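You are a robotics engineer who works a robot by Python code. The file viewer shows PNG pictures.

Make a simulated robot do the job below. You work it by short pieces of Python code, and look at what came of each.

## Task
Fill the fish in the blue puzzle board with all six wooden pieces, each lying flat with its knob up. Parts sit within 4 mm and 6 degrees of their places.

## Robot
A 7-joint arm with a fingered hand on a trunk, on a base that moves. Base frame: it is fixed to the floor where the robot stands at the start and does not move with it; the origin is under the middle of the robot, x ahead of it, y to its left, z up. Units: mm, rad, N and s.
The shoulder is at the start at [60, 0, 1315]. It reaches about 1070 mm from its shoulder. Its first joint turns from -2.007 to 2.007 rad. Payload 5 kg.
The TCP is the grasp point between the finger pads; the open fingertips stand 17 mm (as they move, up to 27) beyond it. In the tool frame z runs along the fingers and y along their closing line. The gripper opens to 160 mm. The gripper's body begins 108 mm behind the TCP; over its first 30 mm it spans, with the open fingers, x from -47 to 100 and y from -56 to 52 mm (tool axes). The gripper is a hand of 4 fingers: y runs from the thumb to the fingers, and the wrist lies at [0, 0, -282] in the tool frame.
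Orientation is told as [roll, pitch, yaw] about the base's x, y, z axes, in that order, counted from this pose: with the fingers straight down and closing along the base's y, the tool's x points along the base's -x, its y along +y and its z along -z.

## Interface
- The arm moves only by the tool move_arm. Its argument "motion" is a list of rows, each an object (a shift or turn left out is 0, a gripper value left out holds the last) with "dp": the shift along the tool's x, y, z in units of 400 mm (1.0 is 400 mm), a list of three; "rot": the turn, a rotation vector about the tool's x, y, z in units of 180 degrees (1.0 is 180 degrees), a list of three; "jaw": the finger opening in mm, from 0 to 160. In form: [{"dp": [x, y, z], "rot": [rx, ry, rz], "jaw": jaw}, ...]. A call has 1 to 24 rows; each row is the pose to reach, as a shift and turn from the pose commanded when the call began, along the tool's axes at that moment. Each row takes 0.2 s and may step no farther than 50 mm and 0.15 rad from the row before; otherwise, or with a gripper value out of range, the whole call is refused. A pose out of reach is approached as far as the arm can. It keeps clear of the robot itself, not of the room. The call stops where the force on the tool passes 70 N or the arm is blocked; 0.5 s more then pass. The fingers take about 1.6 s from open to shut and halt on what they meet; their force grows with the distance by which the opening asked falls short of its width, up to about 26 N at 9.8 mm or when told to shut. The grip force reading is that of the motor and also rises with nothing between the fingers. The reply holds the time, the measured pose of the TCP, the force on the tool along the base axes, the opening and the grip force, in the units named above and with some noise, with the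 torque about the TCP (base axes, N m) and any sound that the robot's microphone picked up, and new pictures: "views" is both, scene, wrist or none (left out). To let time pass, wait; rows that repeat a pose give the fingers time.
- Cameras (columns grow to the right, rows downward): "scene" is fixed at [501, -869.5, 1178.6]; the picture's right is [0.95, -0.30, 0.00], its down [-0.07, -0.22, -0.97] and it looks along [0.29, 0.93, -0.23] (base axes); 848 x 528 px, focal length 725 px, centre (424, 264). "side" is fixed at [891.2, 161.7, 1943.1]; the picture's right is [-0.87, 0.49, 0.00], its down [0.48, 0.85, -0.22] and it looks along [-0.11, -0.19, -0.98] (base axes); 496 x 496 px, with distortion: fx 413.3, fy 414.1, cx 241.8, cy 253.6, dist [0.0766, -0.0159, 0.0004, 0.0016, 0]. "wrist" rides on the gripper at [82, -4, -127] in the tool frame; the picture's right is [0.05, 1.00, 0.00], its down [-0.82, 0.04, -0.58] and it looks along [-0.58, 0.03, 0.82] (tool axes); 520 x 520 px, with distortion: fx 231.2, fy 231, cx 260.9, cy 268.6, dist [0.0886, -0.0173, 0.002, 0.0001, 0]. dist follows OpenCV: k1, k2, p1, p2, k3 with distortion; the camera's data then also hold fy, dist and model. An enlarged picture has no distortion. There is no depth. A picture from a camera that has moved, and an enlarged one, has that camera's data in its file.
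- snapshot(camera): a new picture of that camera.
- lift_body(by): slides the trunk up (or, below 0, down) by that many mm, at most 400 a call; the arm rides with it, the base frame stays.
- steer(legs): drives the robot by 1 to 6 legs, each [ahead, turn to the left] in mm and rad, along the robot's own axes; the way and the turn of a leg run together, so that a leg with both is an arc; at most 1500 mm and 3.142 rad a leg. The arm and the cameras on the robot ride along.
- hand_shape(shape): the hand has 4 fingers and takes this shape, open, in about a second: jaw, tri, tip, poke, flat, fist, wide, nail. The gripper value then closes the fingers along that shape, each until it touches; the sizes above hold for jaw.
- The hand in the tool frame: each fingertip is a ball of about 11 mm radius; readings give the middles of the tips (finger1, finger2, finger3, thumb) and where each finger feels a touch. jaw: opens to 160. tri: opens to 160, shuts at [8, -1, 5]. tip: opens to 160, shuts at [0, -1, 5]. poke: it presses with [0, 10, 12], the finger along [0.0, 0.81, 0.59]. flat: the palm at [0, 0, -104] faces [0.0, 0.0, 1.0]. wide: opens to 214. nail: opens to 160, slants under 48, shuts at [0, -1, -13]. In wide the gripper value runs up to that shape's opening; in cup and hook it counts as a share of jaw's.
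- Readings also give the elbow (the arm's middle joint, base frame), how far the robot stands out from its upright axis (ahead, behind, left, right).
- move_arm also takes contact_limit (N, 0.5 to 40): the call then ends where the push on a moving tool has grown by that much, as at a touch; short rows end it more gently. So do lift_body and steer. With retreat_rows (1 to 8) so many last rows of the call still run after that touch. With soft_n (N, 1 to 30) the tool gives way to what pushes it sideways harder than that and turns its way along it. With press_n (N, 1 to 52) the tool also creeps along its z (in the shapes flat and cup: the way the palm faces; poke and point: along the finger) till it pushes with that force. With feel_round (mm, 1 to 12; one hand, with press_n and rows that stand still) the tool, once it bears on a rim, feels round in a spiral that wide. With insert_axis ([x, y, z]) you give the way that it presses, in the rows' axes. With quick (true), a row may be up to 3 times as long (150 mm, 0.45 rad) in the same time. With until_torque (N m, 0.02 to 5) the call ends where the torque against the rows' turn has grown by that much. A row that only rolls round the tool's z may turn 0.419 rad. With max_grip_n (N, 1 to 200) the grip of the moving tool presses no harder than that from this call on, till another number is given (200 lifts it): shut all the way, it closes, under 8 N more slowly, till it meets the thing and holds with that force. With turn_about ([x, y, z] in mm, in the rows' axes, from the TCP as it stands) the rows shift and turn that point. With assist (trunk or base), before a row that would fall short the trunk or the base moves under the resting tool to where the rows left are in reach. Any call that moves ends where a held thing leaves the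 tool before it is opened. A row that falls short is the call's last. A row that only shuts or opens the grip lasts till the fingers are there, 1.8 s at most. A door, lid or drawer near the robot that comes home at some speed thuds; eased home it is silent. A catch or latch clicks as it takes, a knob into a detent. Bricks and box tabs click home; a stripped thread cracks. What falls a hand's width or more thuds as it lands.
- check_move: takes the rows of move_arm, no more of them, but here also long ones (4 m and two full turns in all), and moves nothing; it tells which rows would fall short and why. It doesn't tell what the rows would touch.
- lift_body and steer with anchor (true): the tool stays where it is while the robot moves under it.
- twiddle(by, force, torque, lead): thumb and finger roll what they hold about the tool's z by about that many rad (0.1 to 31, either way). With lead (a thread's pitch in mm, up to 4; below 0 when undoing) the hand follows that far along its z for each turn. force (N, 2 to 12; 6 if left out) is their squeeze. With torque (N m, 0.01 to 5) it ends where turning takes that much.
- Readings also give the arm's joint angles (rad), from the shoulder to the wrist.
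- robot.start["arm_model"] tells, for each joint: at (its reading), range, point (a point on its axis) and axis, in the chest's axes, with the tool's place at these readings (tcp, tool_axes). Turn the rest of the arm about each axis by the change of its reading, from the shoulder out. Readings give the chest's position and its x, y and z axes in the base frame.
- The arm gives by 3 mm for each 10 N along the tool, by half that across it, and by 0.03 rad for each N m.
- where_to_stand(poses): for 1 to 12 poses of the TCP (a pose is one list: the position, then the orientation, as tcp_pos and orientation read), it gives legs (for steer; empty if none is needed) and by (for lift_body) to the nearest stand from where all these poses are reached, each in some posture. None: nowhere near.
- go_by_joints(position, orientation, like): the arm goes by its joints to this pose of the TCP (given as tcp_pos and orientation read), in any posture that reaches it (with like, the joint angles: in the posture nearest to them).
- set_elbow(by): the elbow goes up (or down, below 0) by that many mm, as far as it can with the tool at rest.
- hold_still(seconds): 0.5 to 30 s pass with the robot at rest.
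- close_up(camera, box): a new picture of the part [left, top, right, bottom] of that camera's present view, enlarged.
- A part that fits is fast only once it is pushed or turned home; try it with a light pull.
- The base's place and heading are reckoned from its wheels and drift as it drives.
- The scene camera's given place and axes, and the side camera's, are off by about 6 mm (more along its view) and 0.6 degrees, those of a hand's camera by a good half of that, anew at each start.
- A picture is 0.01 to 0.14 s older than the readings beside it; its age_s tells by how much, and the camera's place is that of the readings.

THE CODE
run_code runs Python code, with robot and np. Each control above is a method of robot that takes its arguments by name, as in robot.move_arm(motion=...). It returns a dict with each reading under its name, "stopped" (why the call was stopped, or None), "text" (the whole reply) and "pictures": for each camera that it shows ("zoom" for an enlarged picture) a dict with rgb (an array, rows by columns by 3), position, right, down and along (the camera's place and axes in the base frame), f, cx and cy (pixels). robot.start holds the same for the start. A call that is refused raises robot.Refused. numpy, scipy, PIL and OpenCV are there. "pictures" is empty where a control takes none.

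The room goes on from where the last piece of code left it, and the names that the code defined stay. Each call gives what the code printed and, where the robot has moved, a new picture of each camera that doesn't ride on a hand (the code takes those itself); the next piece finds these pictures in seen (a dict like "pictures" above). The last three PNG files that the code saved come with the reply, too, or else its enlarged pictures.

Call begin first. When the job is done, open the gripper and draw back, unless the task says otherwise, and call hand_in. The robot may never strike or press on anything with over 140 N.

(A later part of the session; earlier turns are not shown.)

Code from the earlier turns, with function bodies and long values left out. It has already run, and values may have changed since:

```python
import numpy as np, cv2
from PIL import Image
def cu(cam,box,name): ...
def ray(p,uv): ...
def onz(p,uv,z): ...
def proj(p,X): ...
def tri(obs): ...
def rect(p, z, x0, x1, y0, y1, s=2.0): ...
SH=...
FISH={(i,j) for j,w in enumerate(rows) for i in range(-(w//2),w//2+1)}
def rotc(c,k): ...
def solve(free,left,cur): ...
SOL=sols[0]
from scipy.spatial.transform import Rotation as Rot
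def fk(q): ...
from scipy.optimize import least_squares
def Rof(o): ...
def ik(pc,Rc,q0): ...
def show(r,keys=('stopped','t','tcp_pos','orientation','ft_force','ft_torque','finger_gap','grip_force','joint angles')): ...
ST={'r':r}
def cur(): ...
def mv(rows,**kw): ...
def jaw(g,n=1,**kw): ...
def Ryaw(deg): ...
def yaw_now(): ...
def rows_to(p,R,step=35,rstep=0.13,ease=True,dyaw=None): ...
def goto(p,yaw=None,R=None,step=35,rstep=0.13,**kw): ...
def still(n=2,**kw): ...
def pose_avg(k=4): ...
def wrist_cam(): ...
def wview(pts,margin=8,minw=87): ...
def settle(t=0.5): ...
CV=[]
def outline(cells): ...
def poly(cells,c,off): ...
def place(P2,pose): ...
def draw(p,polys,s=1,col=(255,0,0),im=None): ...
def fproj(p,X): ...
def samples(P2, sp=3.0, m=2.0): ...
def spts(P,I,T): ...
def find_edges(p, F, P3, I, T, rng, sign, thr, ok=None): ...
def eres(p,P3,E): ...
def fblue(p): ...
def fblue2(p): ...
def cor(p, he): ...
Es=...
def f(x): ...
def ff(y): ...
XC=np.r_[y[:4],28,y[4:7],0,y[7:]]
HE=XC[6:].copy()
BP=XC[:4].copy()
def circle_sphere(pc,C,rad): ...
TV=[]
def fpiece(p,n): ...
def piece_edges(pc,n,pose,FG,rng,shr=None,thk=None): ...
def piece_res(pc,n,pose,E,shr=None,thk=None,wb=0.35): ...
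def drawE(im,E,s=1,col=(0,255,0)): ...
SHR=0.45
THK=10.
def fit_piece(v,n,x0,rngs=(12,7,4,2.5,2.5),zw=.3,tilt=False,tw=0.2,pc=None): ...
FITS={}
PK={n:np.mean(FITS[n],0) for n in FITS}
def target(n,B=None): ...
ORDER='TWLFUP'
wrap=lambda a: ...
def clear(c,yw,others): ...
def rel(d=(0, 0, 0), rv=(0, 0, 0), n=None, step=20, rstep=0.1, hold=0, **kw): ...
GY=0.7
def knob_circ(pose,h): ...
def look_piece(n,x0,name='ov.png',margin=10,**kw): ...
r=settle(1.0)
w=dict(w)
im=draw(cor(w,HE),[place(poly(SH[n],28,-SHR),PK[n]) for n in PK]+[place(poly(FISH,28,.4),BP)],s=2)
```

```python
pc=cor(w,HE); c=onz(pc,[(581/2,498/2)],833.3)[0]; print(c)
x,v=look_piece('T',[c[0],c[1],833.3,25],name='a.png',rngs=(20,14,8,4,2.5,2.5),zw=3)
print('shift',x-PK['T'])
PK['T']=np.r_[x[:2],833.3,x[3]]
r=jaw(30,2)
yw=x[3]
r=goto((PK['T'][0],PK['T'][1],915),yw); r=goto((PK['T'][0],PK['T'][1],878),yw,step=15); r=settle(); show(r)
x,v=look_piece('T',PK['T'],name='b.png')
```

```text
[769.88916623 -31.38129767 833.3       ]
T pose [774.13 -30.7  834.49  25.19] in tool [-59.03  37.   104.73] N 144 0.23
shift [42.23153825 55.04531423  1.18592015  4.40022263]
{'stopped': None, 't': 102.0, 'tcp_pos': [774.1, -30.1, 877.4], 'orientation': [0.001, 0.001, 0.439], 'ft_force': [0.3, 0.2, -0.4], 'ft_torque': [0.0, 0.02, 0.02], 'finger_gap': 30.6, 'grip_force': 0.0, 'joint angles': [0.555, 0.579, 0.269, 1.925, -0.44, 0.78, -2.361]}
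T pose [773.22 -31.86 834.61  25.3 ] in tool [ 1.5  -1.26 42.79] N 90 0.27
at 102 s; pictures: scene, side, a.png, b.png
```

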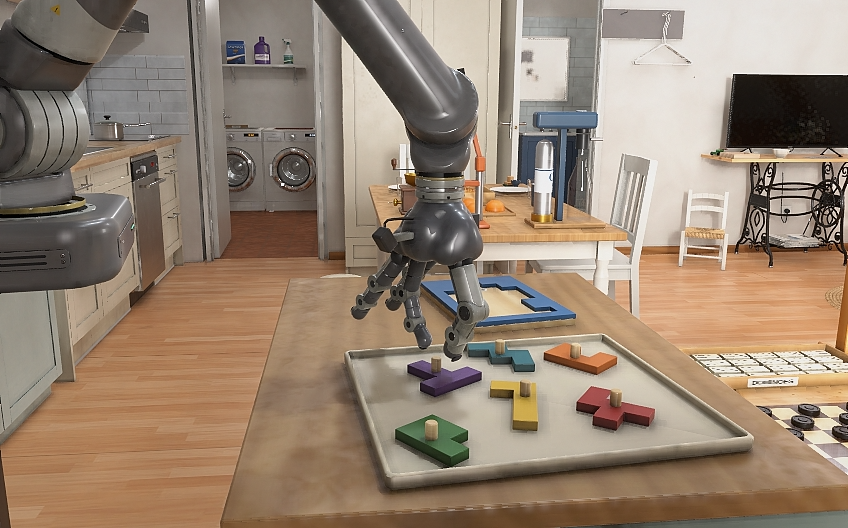

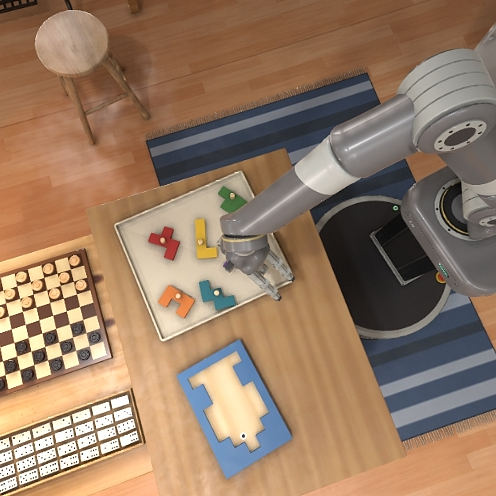

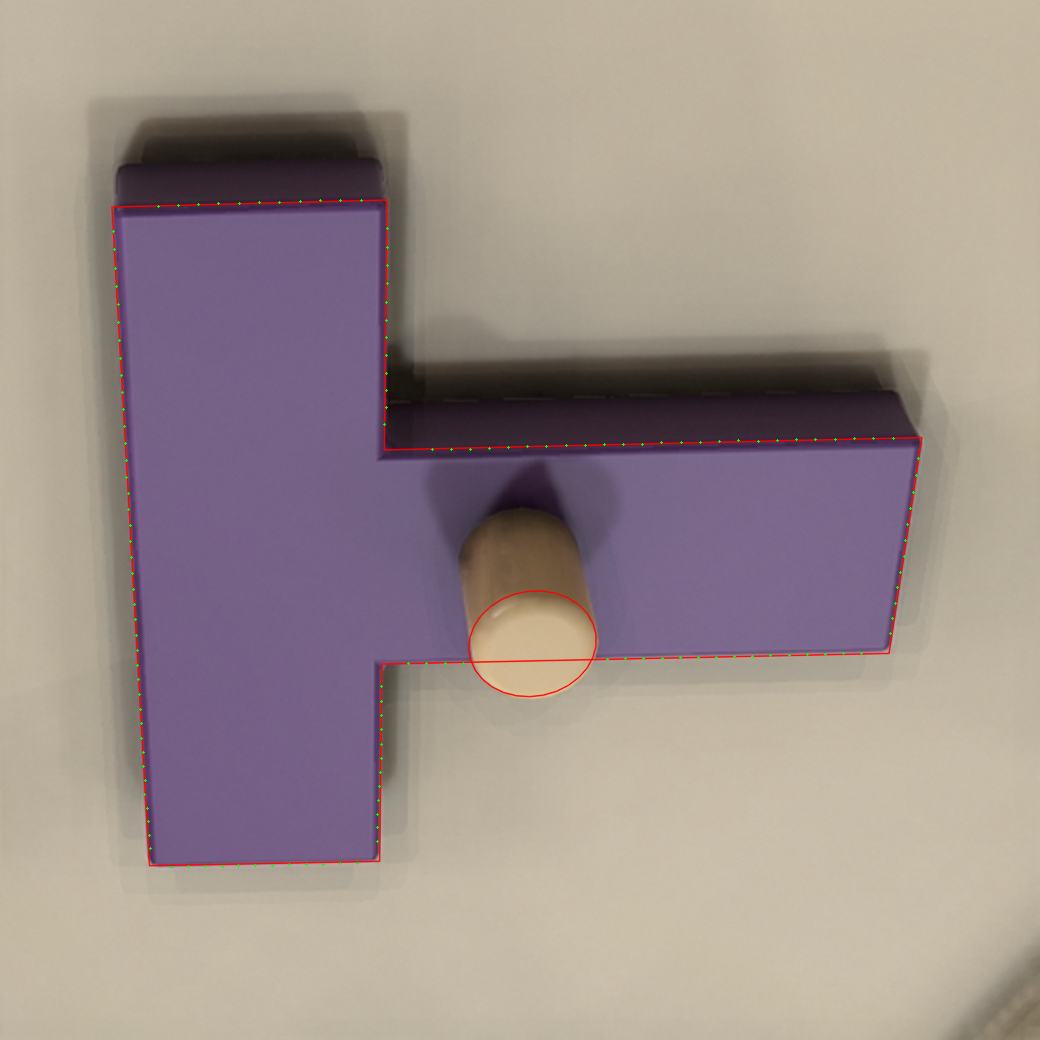

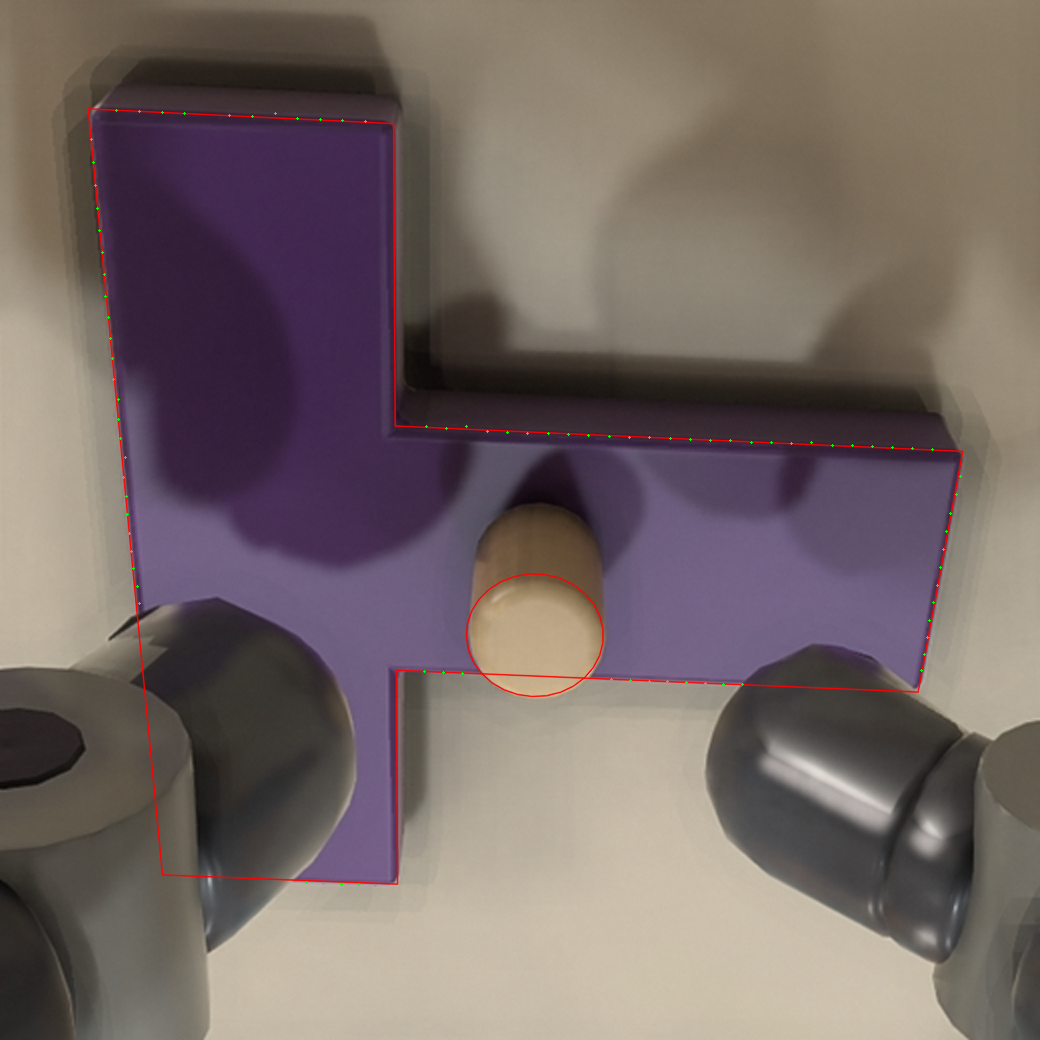

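```python
def centre_on(x,dz=0,**kw):
    p,R=cur(); l=R.T@(np.r_[x[:2],p[2]]-p)-[0.1,GY,0]; d=R@l; d[2]=dz
    return rel(d,**kw)
r=centre_on(x,dz=-19,step=7); r=settle(); show(r)
x,v=look_piece('T',x,name='a.png')
r=centre_on(x); 
r=rel((0,0,-11),n=11,contact_limit=2.0); print(r['text'])
r=settle(); print(r['tcp_pos'],r['mean force'])
x,v=look_piece('T',x,name='b.png')
p,R=cur(); S0=robot.start['pictures']['scene']; u=proj(S0,p)[0]
a=cu('scene',[int(u[0]-70),int(u[1]-40),int(u[0]+70),int(u[1]+48)],'s1')
```

```text
{'stopped': None, 't': 103.4, 'tcp_pos': [773.5, -32.5, 858.5], 'orientation': [0.001, 0.001, 0.439], 'ft_force': [0.6, 0.4, -0.3], 'ft_torque': [-0.02, -0.03, -0.02], 'finger_gap': 30.6, 'grip_force': 0.1, 'joint angles': [0.552, 0.616, 0.258, 1.925, -0.443, 0.738, -2.34]}
T pose [772.71 -30.47 834.5   25.39] in tool [-0.17  2.15 24.01] N 72 0.25
STOPPED: stopped in row 5: the force on the tool changed by as much as was asked; the commanded pose now lies on the row's line, as far along as the tool got
t: 105.5
tcp_pos: [773.8, -31.2, 860.7]
orientation: [0.001, 0.001, 0.439]
ft_force: [0.2, -1.1, -0.4]
ft_torque: [0.02, 0.0, 0.01]
finger_gap: 30.5
grip_force: 0.1
shape: tip
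fingertips: [[29.6, 124.1, -14.1], [0.1, 25.3, 5.9], [-29.8, 125.2, -15.7], [-0.7, -27.9, 4.5]]
joint angles: [0.552, 0.609, 0.26, 1.929, -0.443, 0.74, -2.339]
elbow: [514.2, 16.0, 1430.1]
joints allow a turn about the tool's z of: [6.283, -1.047]
trunk travel left (down, up): [-744.0, 246.0]
robot x, y, heading: [233.7, 139.1, -0.005]
stands out: [599.0, 302.0, 345.0, 345.0]
chest position: [234.3, 140.4, 1140.4]
chest axes: [[1.0, -0.0052, -0.0003], [0.0052, 1.0, 0.0001], [0.0003, -0.0001, 1.0]]
stopped in row 5: the force on the tool changed by as much as was asked; the commanded pose now lies on the row's line, as far along as the tool got
[773.7, -31.1, 860.9] [-0.01, -0.14, 0.33]
T pose [772.25 -31.14 832.27  26.01] in tool [ 1.3   0.55 28.63] N 65 0.36
at 106 s; pictures: scene, side, a.png, b.png, s1.png
```

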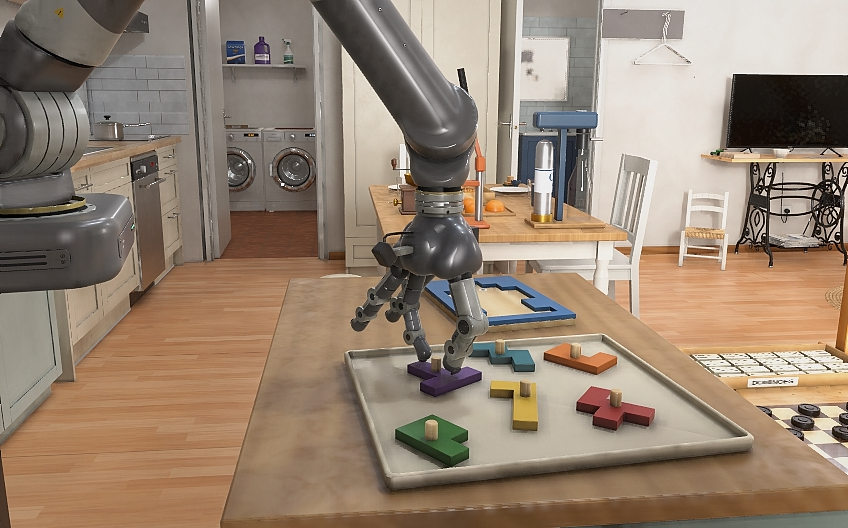

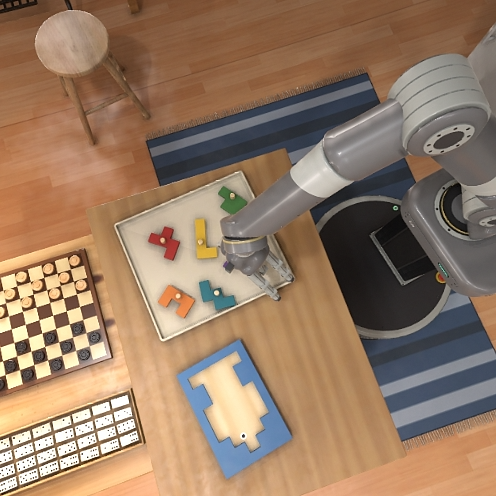

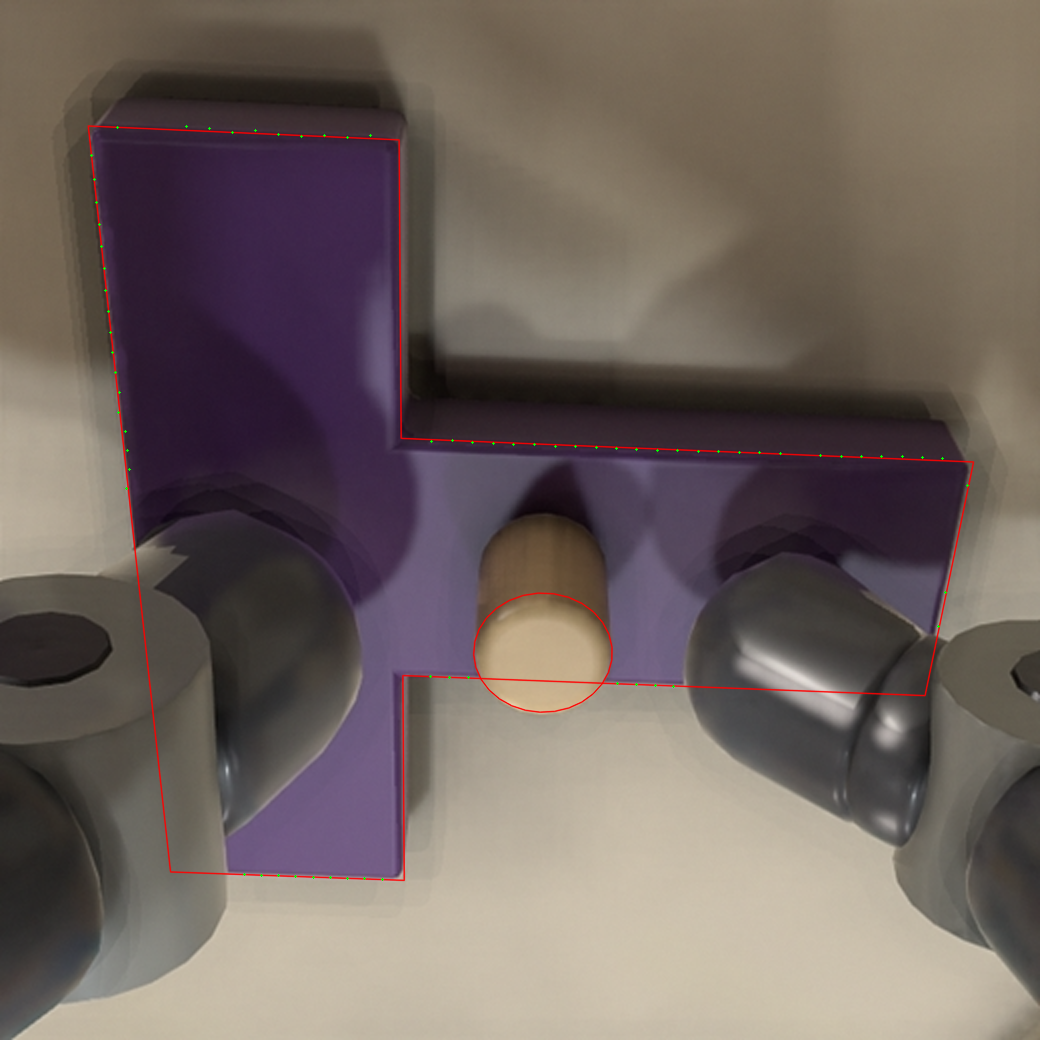

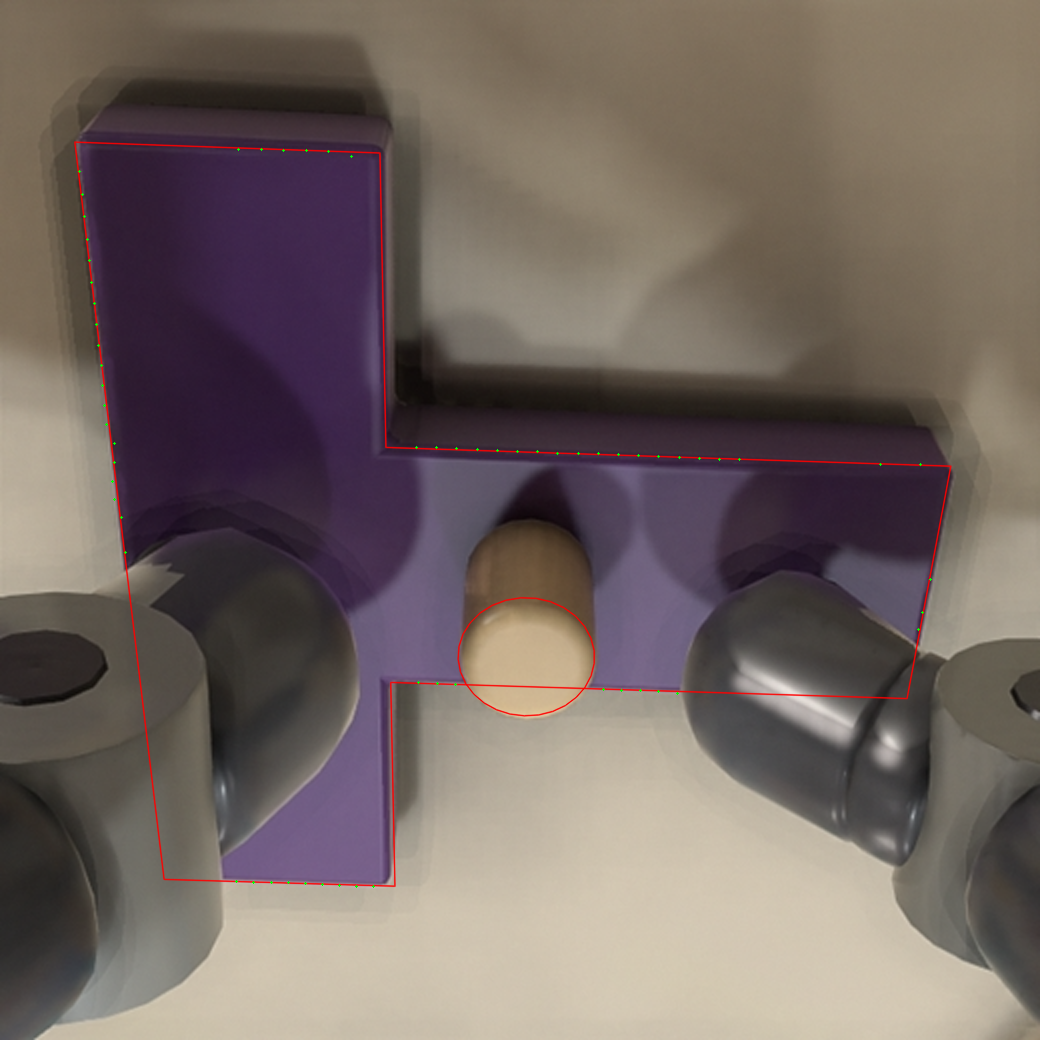

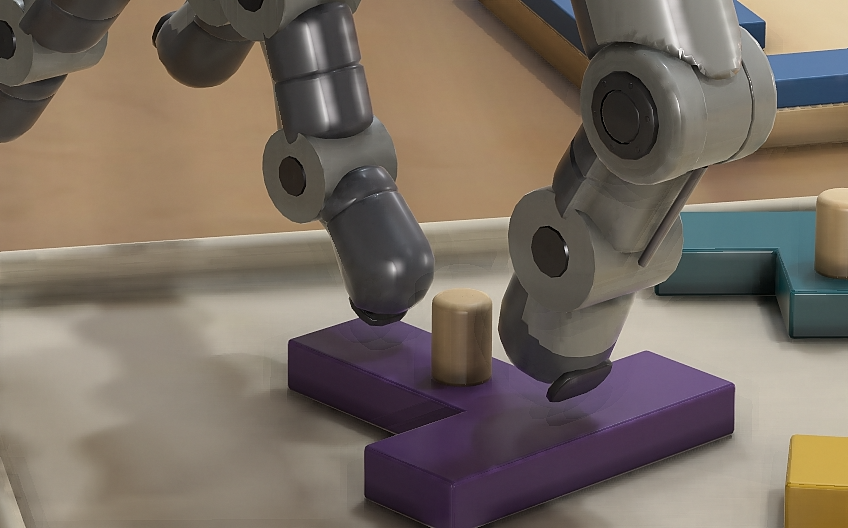

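```python
A=[];Bq=[]
for c in CV+TV:
    p,R=c['tcp']; A.append(R.T@(c['position']-p)); Bq.append(R.T@np.c_[c['right'],c['down'],c['along']])
A=np.array(A);print(A.round(1).T,A.mean(0),A.std(0))
Rm=Rot.from_matrix(Bq).mean(); print(np.degrees((Rot.from_matrix(Bq)*Rm.inv()).as_rotvec()).std(0))
CAMP=A.mean(0);CAMR=Rm.as_matrix()
# refit hand-eye using TCP reading + rigid camera
def rigid(c):
    p,R=c['tcp']; q=dict(c); q.update(position=p+R@CAMP,right=R@CAMR[:,0],down=R@CAMR[:,1],along=R@CAMR[:,2]); return q
CV2=[rigid(c) for c in CV]
def ff(y):
    x=np.r_[y[:4],28,y[4:7],0,y[7:]]; P3=place(poly(FISH,28.,x[5]),x[:4])
    return np.concatenate([eres(cor(c,x[6:]),P3,E) for c,E in zip(CV2,Es)])
s=least_squares(ff,np.r_[XC[:2],836,0,.4,0,3,.4,0,.3],loss='soft_l1',f_scale=.7); y=s.x
X2=np.r_[y[:4],28,y[4:7],0,y[7:]]; print(X2.round(2),np.median(np.abs(s.fun)))
for c,E in zip(CV2,Es):
    g=lambda b:eres(cor(c,X2[6:]),place(poly(FISH,28,X2[5]),b),E)
    s=least_squares(g,np.r_[X2[:4],0,0],loss='soft_l1',f_scale=.5); print((s.x-np.r_[X2[:4],0,0]).round(2),np.median(np.abs(s.fun)).round(2))
```

```text
[[  80.3   82.5   83.4   81.1   81.9   82.9   82.7   81.8   81.7   81.9   80.9   80.9   82.2   82.2   83.3   83.3   82.5   82.5   82.4   82.4   81.5   81.5]
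 [  -2.6   -4.5   -4.8   -3.7   -5.4   -4.    -3.5   -4.2   -4.9   -1.6   -4.4   -4.4   -4.4   -4.4   -5.4   -5.4   -2.8   -2.8   -3.9   -3.9   -4.1   -4.1]
 [-128.  -126.5 -127.4 -127.9 -126.7 -127.5 -126.5 -128.7 -127.2 -127.1 -126.3 -126.3 -126.8 -126.8 -126.2 -126.2 -126.6 -126.6 -126.6 -126.6 -128.2 -128.2]] [  82.08551051   -4.0524235  -127.04543905] [0.82389044 0.94088816 0.70265444]
[0.06525759 0.06130794 0.08357135]
[972.67 176.9  837.43  -0.31  28.     0.59   1.88   0.94   0.    -0.13  -0.59   0.47] 0.8361376090443129
[-1.27 -1.   -1.87 -0.01  0.23 -0.51] 0.1
[ 0.71 -0.39 -0.05 -0.1  -0.03 -0.18] 0.13
[ 0.33  0.45 -0.5   0.    0.39  0.12] 0.18
[-0.36  0.05 -0.74  0.06 -0.3  -0.43] 0.13
[ 1.07  0.24  0.91  0.03 -0.7  -0.29] 0.22
[-0.85 -0.1   0.02 -0.07 -0.47  0.01] 0.07
[ 0.26  0.13  1.29  0.19 -0.38  0.17] 0.13
[ 0.56  0.35 -3.08 -0.03 -0.31 -1.73] 0.81
[ 0.16  0.84  0.12  0.02 -0.21 -0.46] 0.07
[-0.24 -1.66  0.11  0.05  0.27 -0.35] 0.07
at 106 s; pictures: none, as the robot has not moved
```

```python
WALL=0.4
def fit_board(v,pc,x0,rngs=(10,6,3,2,2),tw=0.,mask=None,zw=0.):
    F,ok=fblue2(v); x=np.array(x0,float); x0=x.copy(); P2=poly(FISH,28,WALL); I,T=samples(P2,2.,2.)
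    for rng in rngs:
        P3=place(P2,x); E=find_edges(pc,F,P3,I,T,rng,-1,5,ok)
        if mask is not None:
            k=mask[np.clip(E[2][:,1].astype(int),0,519),np.clip(E[2][:,0].astype(int),0,519)]==0; E=tuple(a[k] for a in E)
        def f(y):
            r=[eres(pc,place(P2,y),E),[(max(zw,2) if rng>4 else zw)*(y[2]-x0[2])]]
            if len(y)>4: r.append((max(tw,10) if rng>4 else tw)*(y[4:6]-x0[4:6]))
            return np.concatenate(r)
        s=least_squares(f,x,loss='soft_l1',f_scale=max(.3,rng/6)); x=s.x
    return x,E,len(s.fun),np.median(np.abs(s.fun))
Es=[]
for c in CV:
    x,E,N,m=fit_board(c,cor(c,HE),np.r_[BP,0,0]); Es.append(E); print(x.round(2),N,round(m,2))
# joint fit with a free pose error for each view
CV3=[]
for c in CV:
    q=rigid(c); q['position']=(q['position']+c['position'])/2; CV3.append(q)
def ff(y):
    P3=place(poly(FISH,28.,y[4]),y[:4]); he=np.r_[y[5:7],0,y[7:10]]; d=y[10:].reshape(-1,6)
    return np.concatenate([eres(cor(c,he+di),P3,E) for c,E,di in zip(CV3,Es,d)]+[(d/[.5,.5,.5,.08,.08,.08]).ravel()*.25])
s=least_squares(ff,np.r_[BP,.4,0,3,.4,0,.3,np.zeros(60)],loss='soft_l1',f_scale=.5); y=s.x
print(y[:10].round(2),np.median(np.abs(s.fun))); print(y[10:].reshape(-1,6).round(2))
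```

```text
[973.53 176.57 835.49  -0.25  -0.33  -0.88] 386 0.31
[973.94 175.56 836.05  -0.17  -0.89  -1.18] 359 0.44
[972.21 176.58 838.34  -0.23  -2.12  -1.26] 367 0.47
[973.57 176.58 837.17  -0.2   -0.19   0.12] 379 0.13
[972.85 176.71 834.49  -0.21  -0.05  -2.59] 325 0.17
[972.89 176.72 834.2   -0.17  -0.18  -2.69] 304 0.18
[972.65 176.25 828.8   -0.25   0.67  -0.85] 214 0.21
[973.09 175.93 830.78  -0.3    0.86  -0.17] 270 0.3
[973.83 176.35 831.2    0.16   1.86  -0.95] 292 0.38
[974.02 178.22 834.24  -0.53  -1.22  -2.44] 301 0.41
[975.89 177.78 834.2    5.27   0.42   1.92  -7.73   0.    -0.34  -5.12] 0.30261670260434764
[[-0.57  0.71 -1.2   0.04  1.05 -0.01]
 [ 0.39  3.44 -0.58 -0.48  1.35 -0.2 ]
 [ 1.68 -1.76  1.49 -2.11 -0.12  0.  ]
 [ 2.15 -1.3   2.16  0.12  0.28  0.09]
 [-0.75  5.98  0.74  2.83  0.13 -0.  ]
 [ 1.29  4.98  2.16  2.26 -1.61 -0.01]
 [-5.23 -1.2  -2.79 -0.15 -0.53  0.07]
 [-1.43 -0.26 -2.63 -0.04 -0.42 -0.  ]
 [ 4.23  0.11  2.03  2.22 -1.16  0.39]
 [-8.47 -2.68 -5.33 -0.64  2.72 -0.3 ]]
at 106 s; pictures: none, as the robot has not moved
```

```python
ims=[]
for i in (2,4):
    c=CV[i]; im=cv2.resize(c['rgb'],None,fx=2,fy=2,interpolation=cv2.INTER_CUBIC); ims.append(drawE(im,[Es[i]],2,(255,0,0)))
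Image.fromarray(np.hstack(ims)).save('ov.png')
```

```text
at 106 s; pictures: none, as the robot has not moved
```

View /workdir/runs/start0/ov.png

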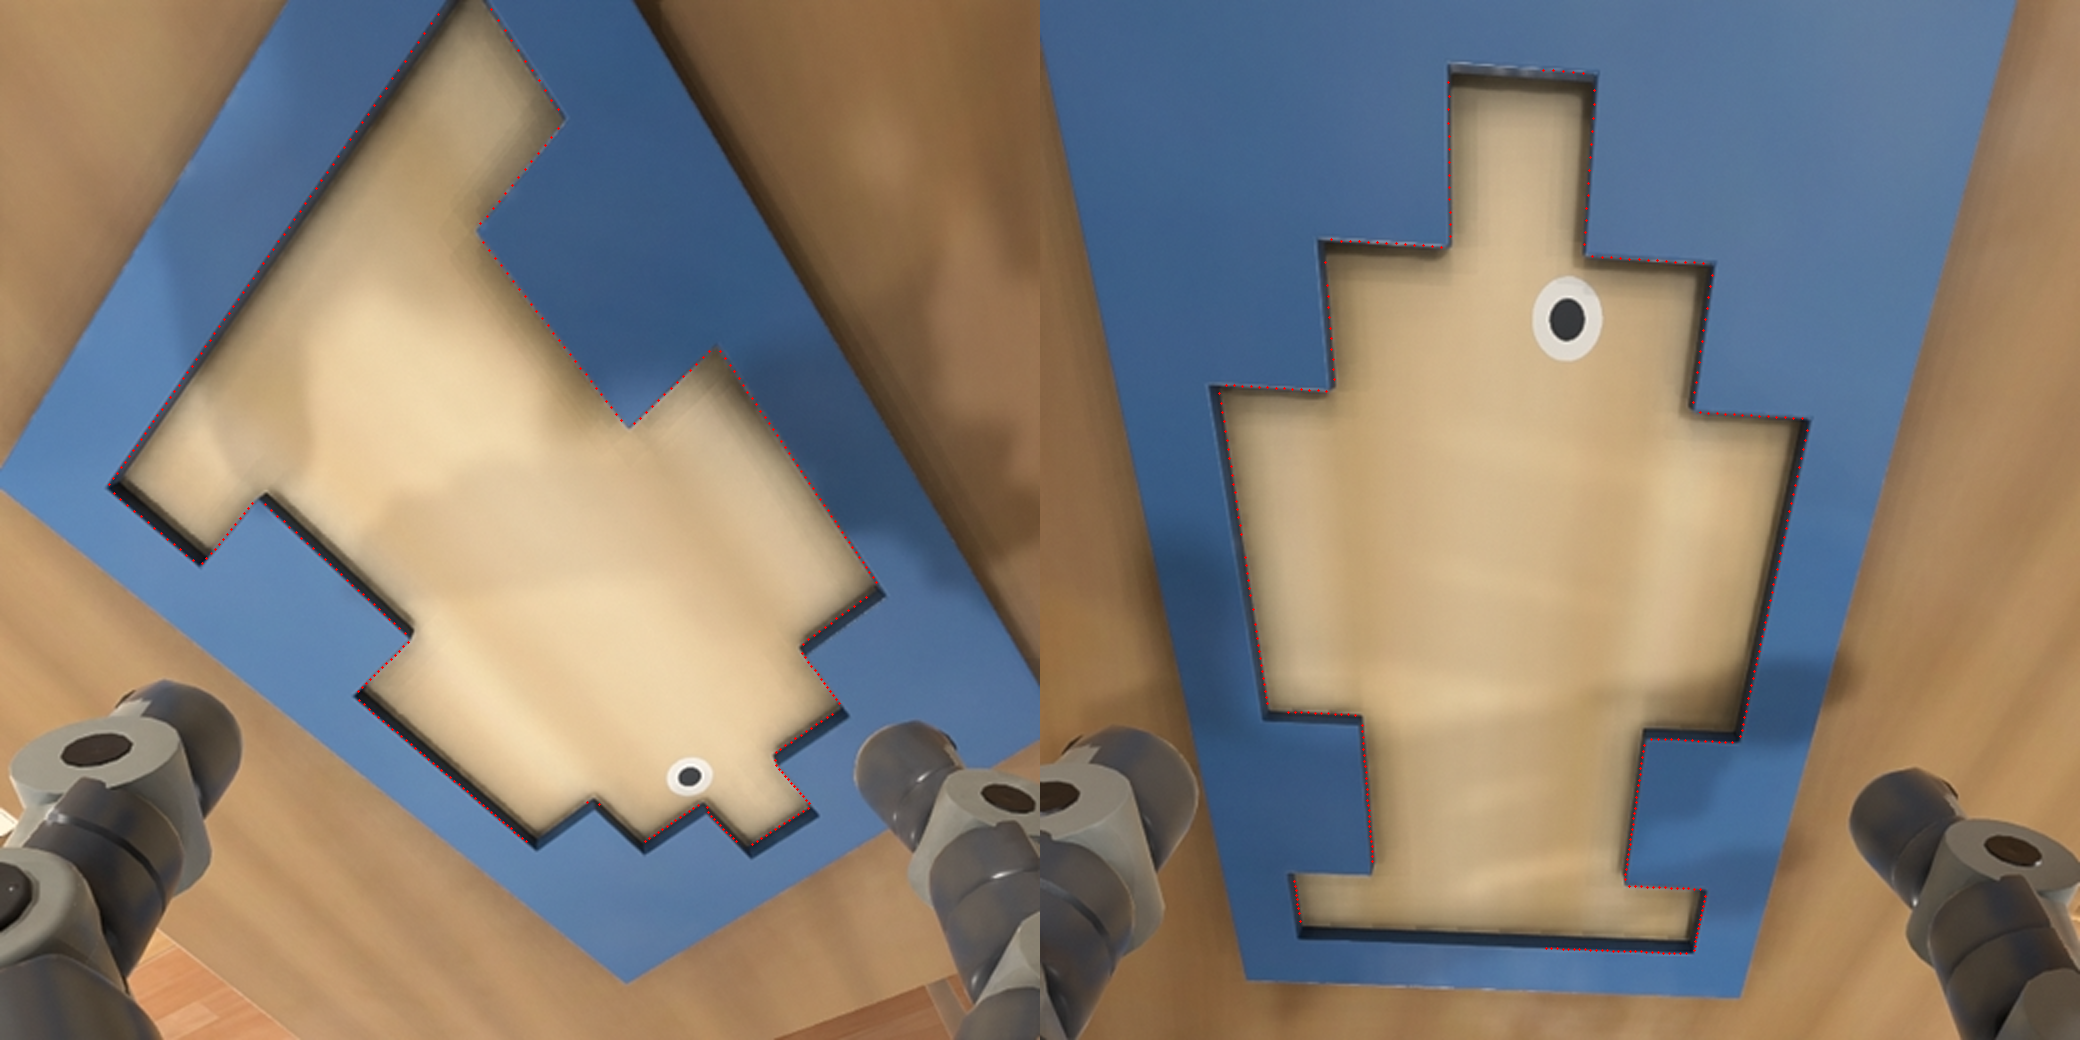

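```python
OUT=[22.,22.]
def outer(m=None):
    m=OUT if m is None else m
    return np.array([(-70-m[0],-14-m[1]),(70+m[0],-14-m[1]),(70+m[0],210+m[1]),(-70-m[0],210+m[1])])
def fblue2(p):
    a=p['rgb'].astype(float); F=a[...,2]-0.65*a[...,0]-0.0*a[...,1]
    hsv=cv2.cvtColor(p['rgb'],cv2.COLOR_RGB2HSV)
    ok=(hsv[...,0]>101)&(hsv[...,0]<116)&(hsv[...,1]>85)&(F>50)
    return F,ok
def board_edges(v,pc,x,rng,FO=None,mask=None):
    F,ok=fblue2(v) if FO is None else FO; out=[]
    for P2,sg,sp in ((poly(FISH,28,WALL),-1,2.),(outer(),1,4.)):
        I,T=samples(P2,sp,2.); E=find_edges(pc,F,place(P2,x),I,T,rng,sg,6,ok)
        if mask is not None:
            k=mask[np.clip(E[2][:,1].astype(int),0,mask.shape[0]-1),np.clip(E[2][:,0].astype(int),0,mask.shape[1]-1)]==0; E=tuple(a[k] for a in E)
        out.append(E)
    return out
def board_res(pc,x,E,wall=None,m=None):
    return np.r_[eres(pc,place(poly(FISH,28,WALL if wall is None else wall),x),E[0]),eres(pc,place(outer(m),x),E[1])]
def fit_board(v,pc,x0,rngs=(10,6,3,2,2),tw=0.,mask=None,zw=0.):
    FO=fblue2(v); x=np.array(x0,float); x0=x.copy()
    for rng in rngs:
        E=board_edges(v,pc,x,rng,FO,mask)
        def f(y):
            r=[board_res(pc,y,E),[(max(zw,2) if rng>4 else zw)*(y[2]-x0[2])]]
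            if len(y)>4: r.append((max(tw,10) if rng>4 else tw)*(y[4:6]-x0[4:6]))
            return np.concatenate(r)
        s=least_squares(f,x,loss='soft_l1',f_scale=max(.3,rng/6)); x=s.x
    return x,E,len(s.fun),np.median(np.abs(s.fun))
Es=[]
for c in CV:
    x,E,N,m=fit_board(c,cor(c,HE),np.r_[BP,0,0]); Es.append(E); print(x.round(2),N,round(m,2))
def ff(y):
    he=np.r_[y[7:9],0,y[9:12]]; d=y[12:].reshape(-1,6)
    rr=np.concatenate([board_res(cor(c,he+di),y[:4],E,y[4],y[5:7]) for c,E,di in zip(CV3,Es,d)])
    rr=np.sign(rr)*np.sqrt(2*.3**2*(np.sqrt(1+(rr/.3)**2)-1))
    return np.r_[rr,(d/[.5,.5,.5,.08,.08,.08]).ravel()*.6]
s=least_squares(ff,np.r_[BP,.4,22,22,0,3,.4,0,.3,np.zeros(60)]); y=s.x
print(y[:12].round(2),np.median(np.abs(s.fun))); print(y[12:].reshape(-1,6).round(2))
```

```text
[973.09 177.35 837.28  -0.26  -0.32   0.07] 558 0.18
[974.01 176.69 837.28  -0.03  -0.37   0.16] 537 0.13
[972.25 176.45 838.13  -0.23  -0.2   -0.04] 577 0.15
[973.54 176.63 837.33  -0.19  -0.09   0.3 ] 560 0.09
[973.09 176.63 837.04  -0.15   0.06   0.35] 573 0.12
[972.91 176.66 836.77  -0.21   0.23   0.17] 575 0.09
[973.42 176.49 836.36  -0.15   0.3   -0.09] 553 0.1
[972.97 176.12 837.02  -0.21   0.32   0.21] 476 0.09
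[972.99 176.23 837.19  -0.16  -0.19   0.25] 550 0.11
[972.91 177.98 837.64  -0.18  -0.31   0.16] 531 0.17
[973.08 176.69 837.06  -0.16   0.49  21.98  22.     0.15   1.59   0.08  -0.22   0.35] 0.08760949745313676
[[-0.67 -0.13 -0.6   0.02  0.01 -0.04]
 [ 0.98  0.13 -0.   -0.05 -0.05 -0.09]
 [-0.06 -0.06  0.63  0.01  0.03 -0.01]
 [ 0.08  0.07 -0.13 -0.02 -0.03  0.07]
 [-0.18 -0.4   0.24 -0.08  0.03  0.01]
 [ 0.26  0.28 -0.12 -0.04 -0.01 -0.1 ]
 [-0.04  0.1   0.19  0.04  0.03  0.11]
 [ 0.09 -0.23 -0.51  0.02  0.04  0.03]
 [-0.28  0.07 -0.18  0.09 -0.06  0.01]
 [-0.18  0.17  0.48  0.01  0.    0.01]]
at 106 s; pictures: none, as the robot has not moved
```

```python
WALL=0.5; SHR=0.5; BP=y[:4].copy()
CP=CAMP+np.r_[y[7:9],0]; CR=Rot.from_rotvec(np.radians(y[9:12])).as_matrix()@CAMR
def cor(c,he=None):
    p,R=c['tcp']; q=dict(c); q.update(position=p+R@CP,right=R@CR[:,0],down=R@CR[:,1],along=R@CR[:,2]); return q
def piece_edges(pc,n,pose,FG,rng,shr=None,thk=None):
    shr=SHR if shr is None else shr; thk=THK if thk is None else thk
    F,G,ok=FG; P2=poly(SH[n],28,-shr); I,T=samples(P2,1.5,2.5)
    Pt=place(P2,pose); up=np.cross(Pt[1]-Pt[0],Pt[2]-Pt[1]); up/=np.linalg.norm(up); up*=np.sign(up[2]); Pb=Pt-up*thk
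    X=spts(Pt,I,T); d=Pt[(I+1)%len(Pt)]-Pt[I]; d/=np.linalg.norm(d,axis=1,keepdims=True); out=np.cross(d,up)
    vis=((pc['position']-X)*out).sum(1)>0
    u=fproj(pc,X); t=fproj(pc,X+d)-u; t/=np.linalg.norm(t,axis=1,keepdims=True)
    w=fproj(pc,X-up*thk)-u; wh=np.abs(w[:,0]*t[:,1]-w[:,1]*t[:,0])
    kk=~vis|(wh<1.5)|(wh>2*rng+4)
    Et=find_edges(pc,F,Pt,I[kk],T[kk],rng,1,1.2,ok)
    kb=vis&(wh>3)
    Eb=find_edges(pc,G,Pb,I[kb],T[kb],rng,1,2.0,ok) if kb.any() else None
    return Et,Eb
r=settle()
x,v=look_piece('T',[772.8,-31,834,25.3],name='a.png',rngs=(10,6,4,3,3))
```

```text
T pose [772.33 -31.49 835.06  25.37] in tool [ 1.38  0.21 25.84] N 95 0.28
at 107 s; pictures: scene, side, a.png
```

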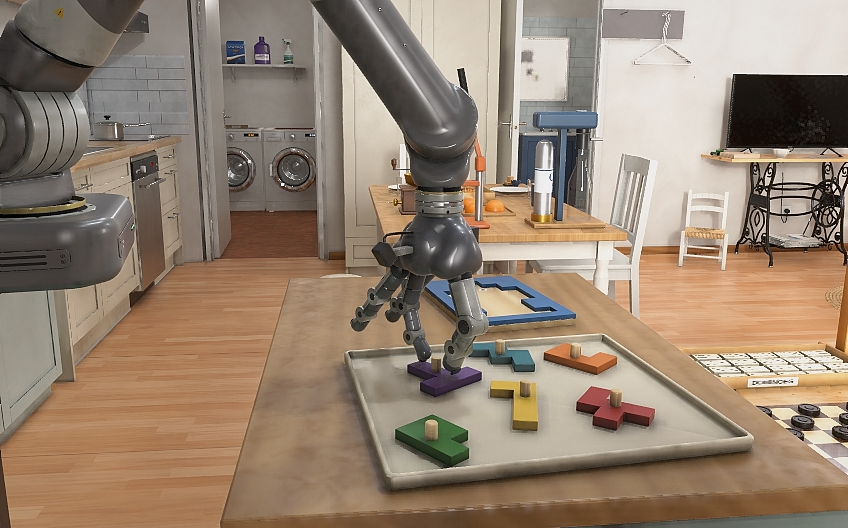

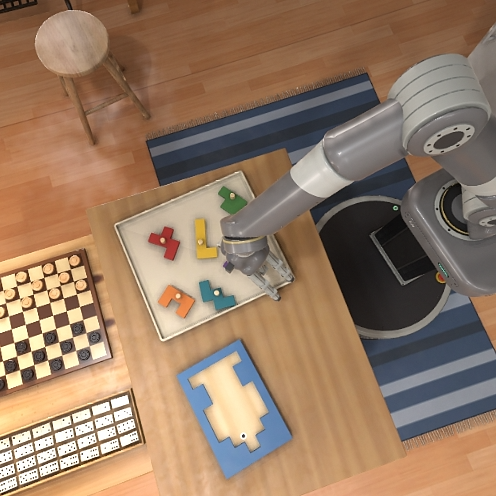

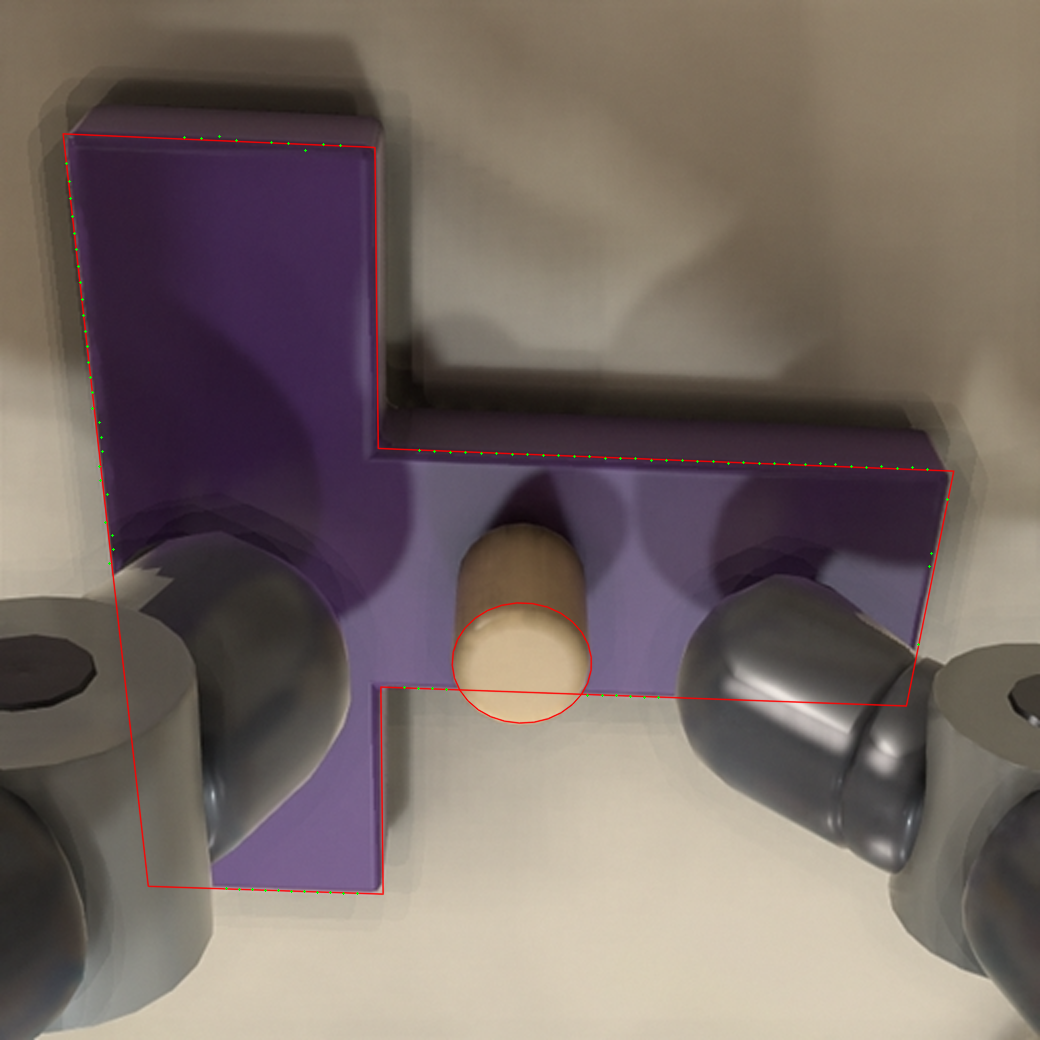

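```python
GX,GY=-0.3,-0.4
def centre_on(x,v,dz=0,**kw):
    p,R=v['tcp']; l=R.T@(x[:3]-p)-[GX,GY,0]; l[2]=0; d=R@l; d[2]=dz
    return rel(d,**kw)
r=centre_on(x,v,dz=-3); r=settle(); print(r['tcp_pos'],r['mean force'])
for i in range(6):
    r=rel((0,0,-1)); r=settle(); print(i,r['tcp_pos'],r['mean force'],[k for k in r if 'touch' in k or 'feel' in k])
    if r['mean force'][2]>1: break
print(r['text'])
x,v=look_piece('T',x,name='a.png',rngs=(10,6,4,3,3))
def scene_zoom(name='s1',w=70):
    p,R=cur(); u=proj(S0,p-[0,0,12])[0]
    return cu('scene',[int(u[0]-w),int(u[1]-w*.62),int(u[0]+w),int(u[1]+w*.62)],name)
a=scene_zoom()
```

```text
[771.9, -30.9, 857.1] [-0.12, 0.12, 0.08]
0 [771.2, -31.3, 857.2] [-0.21, -0.02, 0.56] []
1 [771.0, -32.0, 856.1] [-0.39, -0.23, 1.27] ['touch']
t: 109.5
tcp_pos: [771.0, -32.0, 856.1]
orientation: [-0.001, 0.001, 0.439]
ft_force: [-0.5, 0.1, 1.1]
mean force: [-0.39, -0.23, 1.27]
ft_torque: [-0.01, -0.05, 0.01]
finger_gap: 30.5
grip_force: 0.1
shape: tip
fingertips: [[29.6, 124.1, -14.1], [0.1, 25.3, 5.9], [-29.8, 125.2, -15.7], [-0.7, -27.9, 4.5]]
touch: [-, -, -, [-2.1, -30.6, 19.3]]
joint angles: [0.552, 0.616, 0.257, 1.934, -0.445, 0.726, -2.334]
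elbow: [514.3, 15.6, 1425.3]
trunk travel left (down, up): [-744.0, 246.0]
robot x, y, heading: [233.7, 139.1, -0.005]
stands out: [597.0, 302.0, 345.0, 345.0]
chest position: [234.0, 140.6, 1140.5]
chest axes: [[1.0, -0.0052, 0.0], [0.0052, 1.0, 0.0], [0.0, 0.0, 1.0]]
T pose [771.52 -31.96 835.36  25.35] in tool [-0.51 -0.16 20.73] N 91 0.18
at 109 s; pictures: scene, side, a.png, s1.png
```

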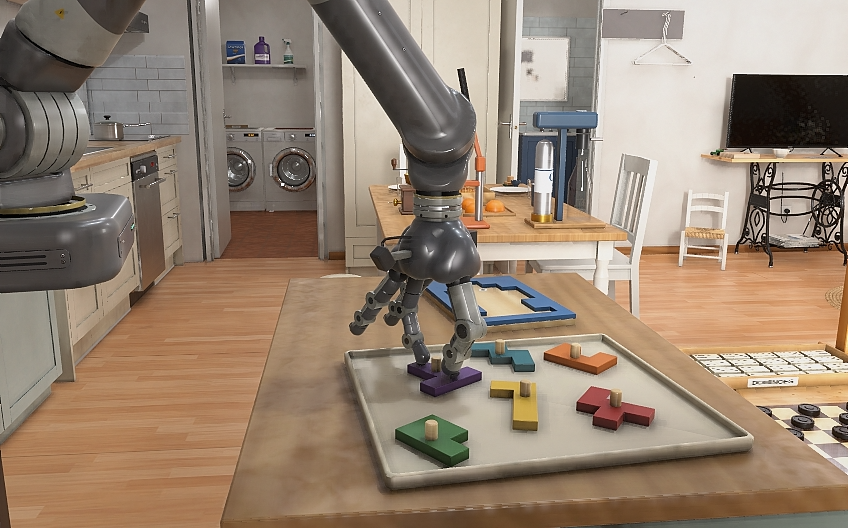

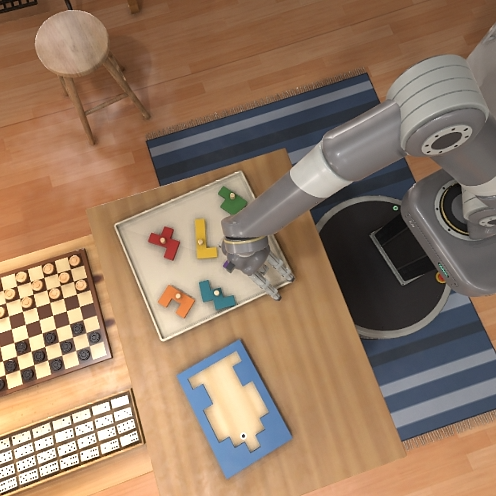

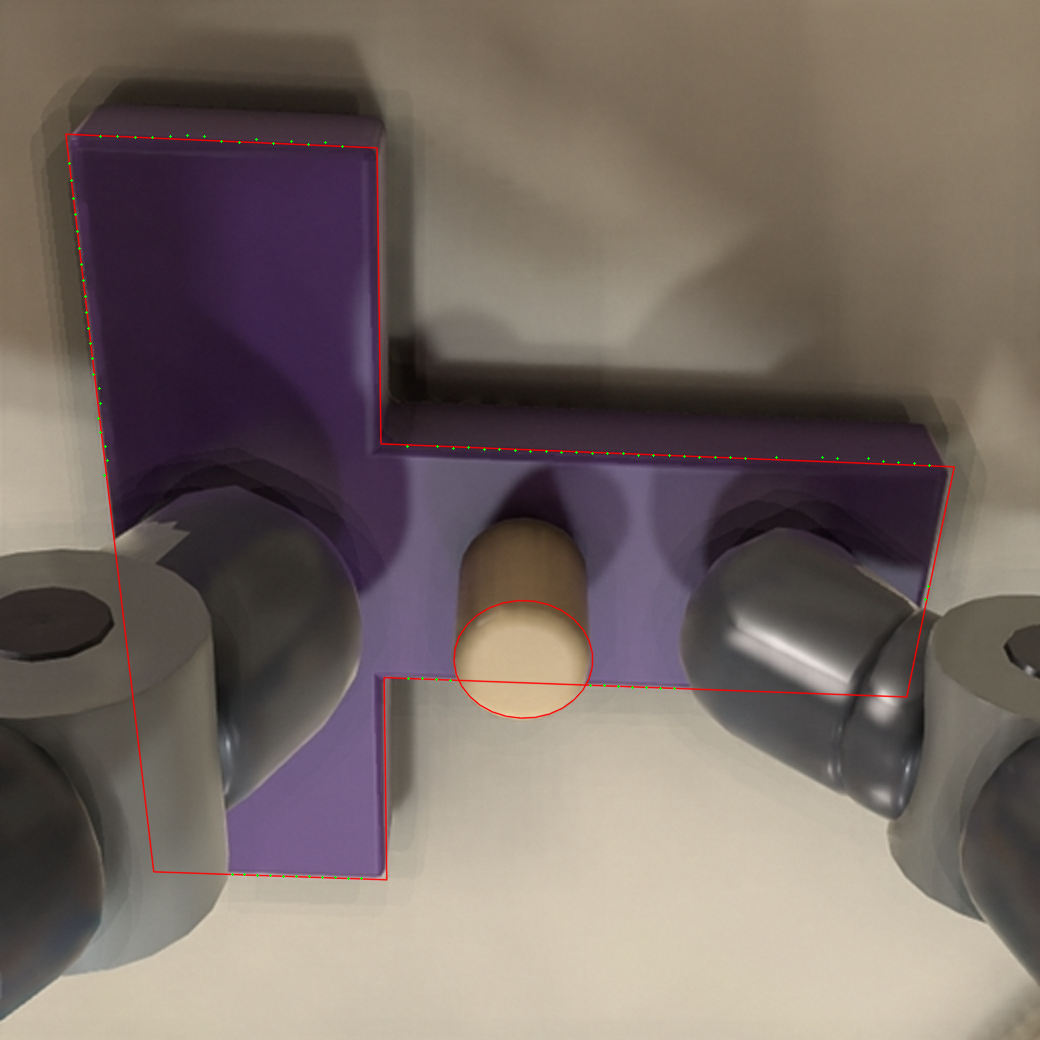

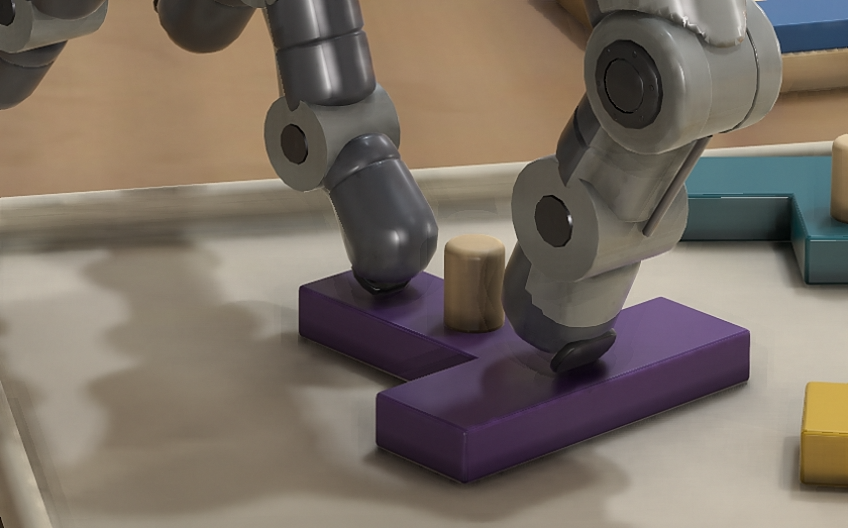

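```python
r=rel((0,0,0.7)); r=jaw(18,2); r=mv([{'jaw':0}]*3,max_grip_n=10); r=settle(); print(r['text'])
x,v=look_piece('T',np.r_[x[:4],0,0],name='a.png',rngs=(10,6,4,3,3))
r=rel((0,0,20),step=4); r=settle(); print(r['text'])
x=x+[0,0,20,0,0,0]
x,v=look_piece('T',x,name='b.png',rngs=(14,10,6,4,3,3))
a=scene_zoom()
```

```text
t: 113.0
tcp_pos: [770.7, -31.6, 856.1]
orientation: [0.001, 0.001, 0.439]
ft_force: [-0.2, 0.0, 0.4]
mean force: [-0.17, 0.07, -0.07]
ft_torque: [-0.01, 0.01, 0.03]
finger_gap: 11.9
grip_force: 9.8
shape: tip
fingertips: [[29.5, 95.0, 4.0], [0.8, 13.7, 5.0], [-30.3, 95.4, 3.9], [-0.2, -17.0, 3.0]]
touch: [-, [0.1, 6.3, 4.8], -, [-1.7, -7.0, 4.1]]
joint angles: [0.552, 0.616, 0.258, 1.936, -0.443, 0.726, -2.334]
elbow: [514.3, 15.6, 1425.3]
trunk travel left (down, up): [-744.0, 246.0]
robot x, y, heading: [233.7, 139.1, -0.005]
stands out: [597.0, 302.0, 345.0, 345.0]
chest position: [234.1, 140.5, 1140.5]
chest axes: [[1.0, -0.0052, -0.0001], [0.0052, 1.0, 0.0], [0.0001, 0.0, 1.0]]
T pose [772.14 -31.76 835.32  25.16  -0.27  -0.52] in tool [-1.26 -0.77 20.77] N 72 0.33
t: 115.0
tcp_pos: [770.9, -31.0, 876.4]
orientation: [0.001, 0.001, 0.439]
ft_force: [0.0, -0.1, -0.7]
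mean force: [0.17, -0.49, -0.08]
ft_torque: [0.0, -0.01, -0.02]
finger_gap: 11.9
grip_force: 9.8
shape: tip
fingertips: [[29.5, 95.0, 4.0], [0.8, 13.7, 5.0], [-30.3, 95.4, 3.9], [-0.2, -17.0, 3.0]]
touch: [-, [-1.6, 5.8, 4.8], -, [-1.8, -7.1, 4.5]]
joint angles: [0.562, 0.578, 0.272, 1.934, -0.442, 0.773, -2.358]
elbow: [504.7, 16.0, 1437.4]
trunk travel left (down, up): [-744.0, 246.0]
robot x, y, heading: [233.7, 139.1, -0.005]
stands out: [598.0, 302.0, 345.0, 345.0]
chest position: [234.2, 140.5, 1140.5]
chest axes: [[1.0, -0.0052, -0.0001], [0.0052, 1.0, 0.0], [0.0001, 0.0, 1.0]]
T pose [772.93 -30.42 854.2   25.26  -2.79  -0.97] in tool [-2.11 -0.36 22.19] N 44 0.17
at 115 s; pictures: scene, side, a.png, b.png, s1.png
```

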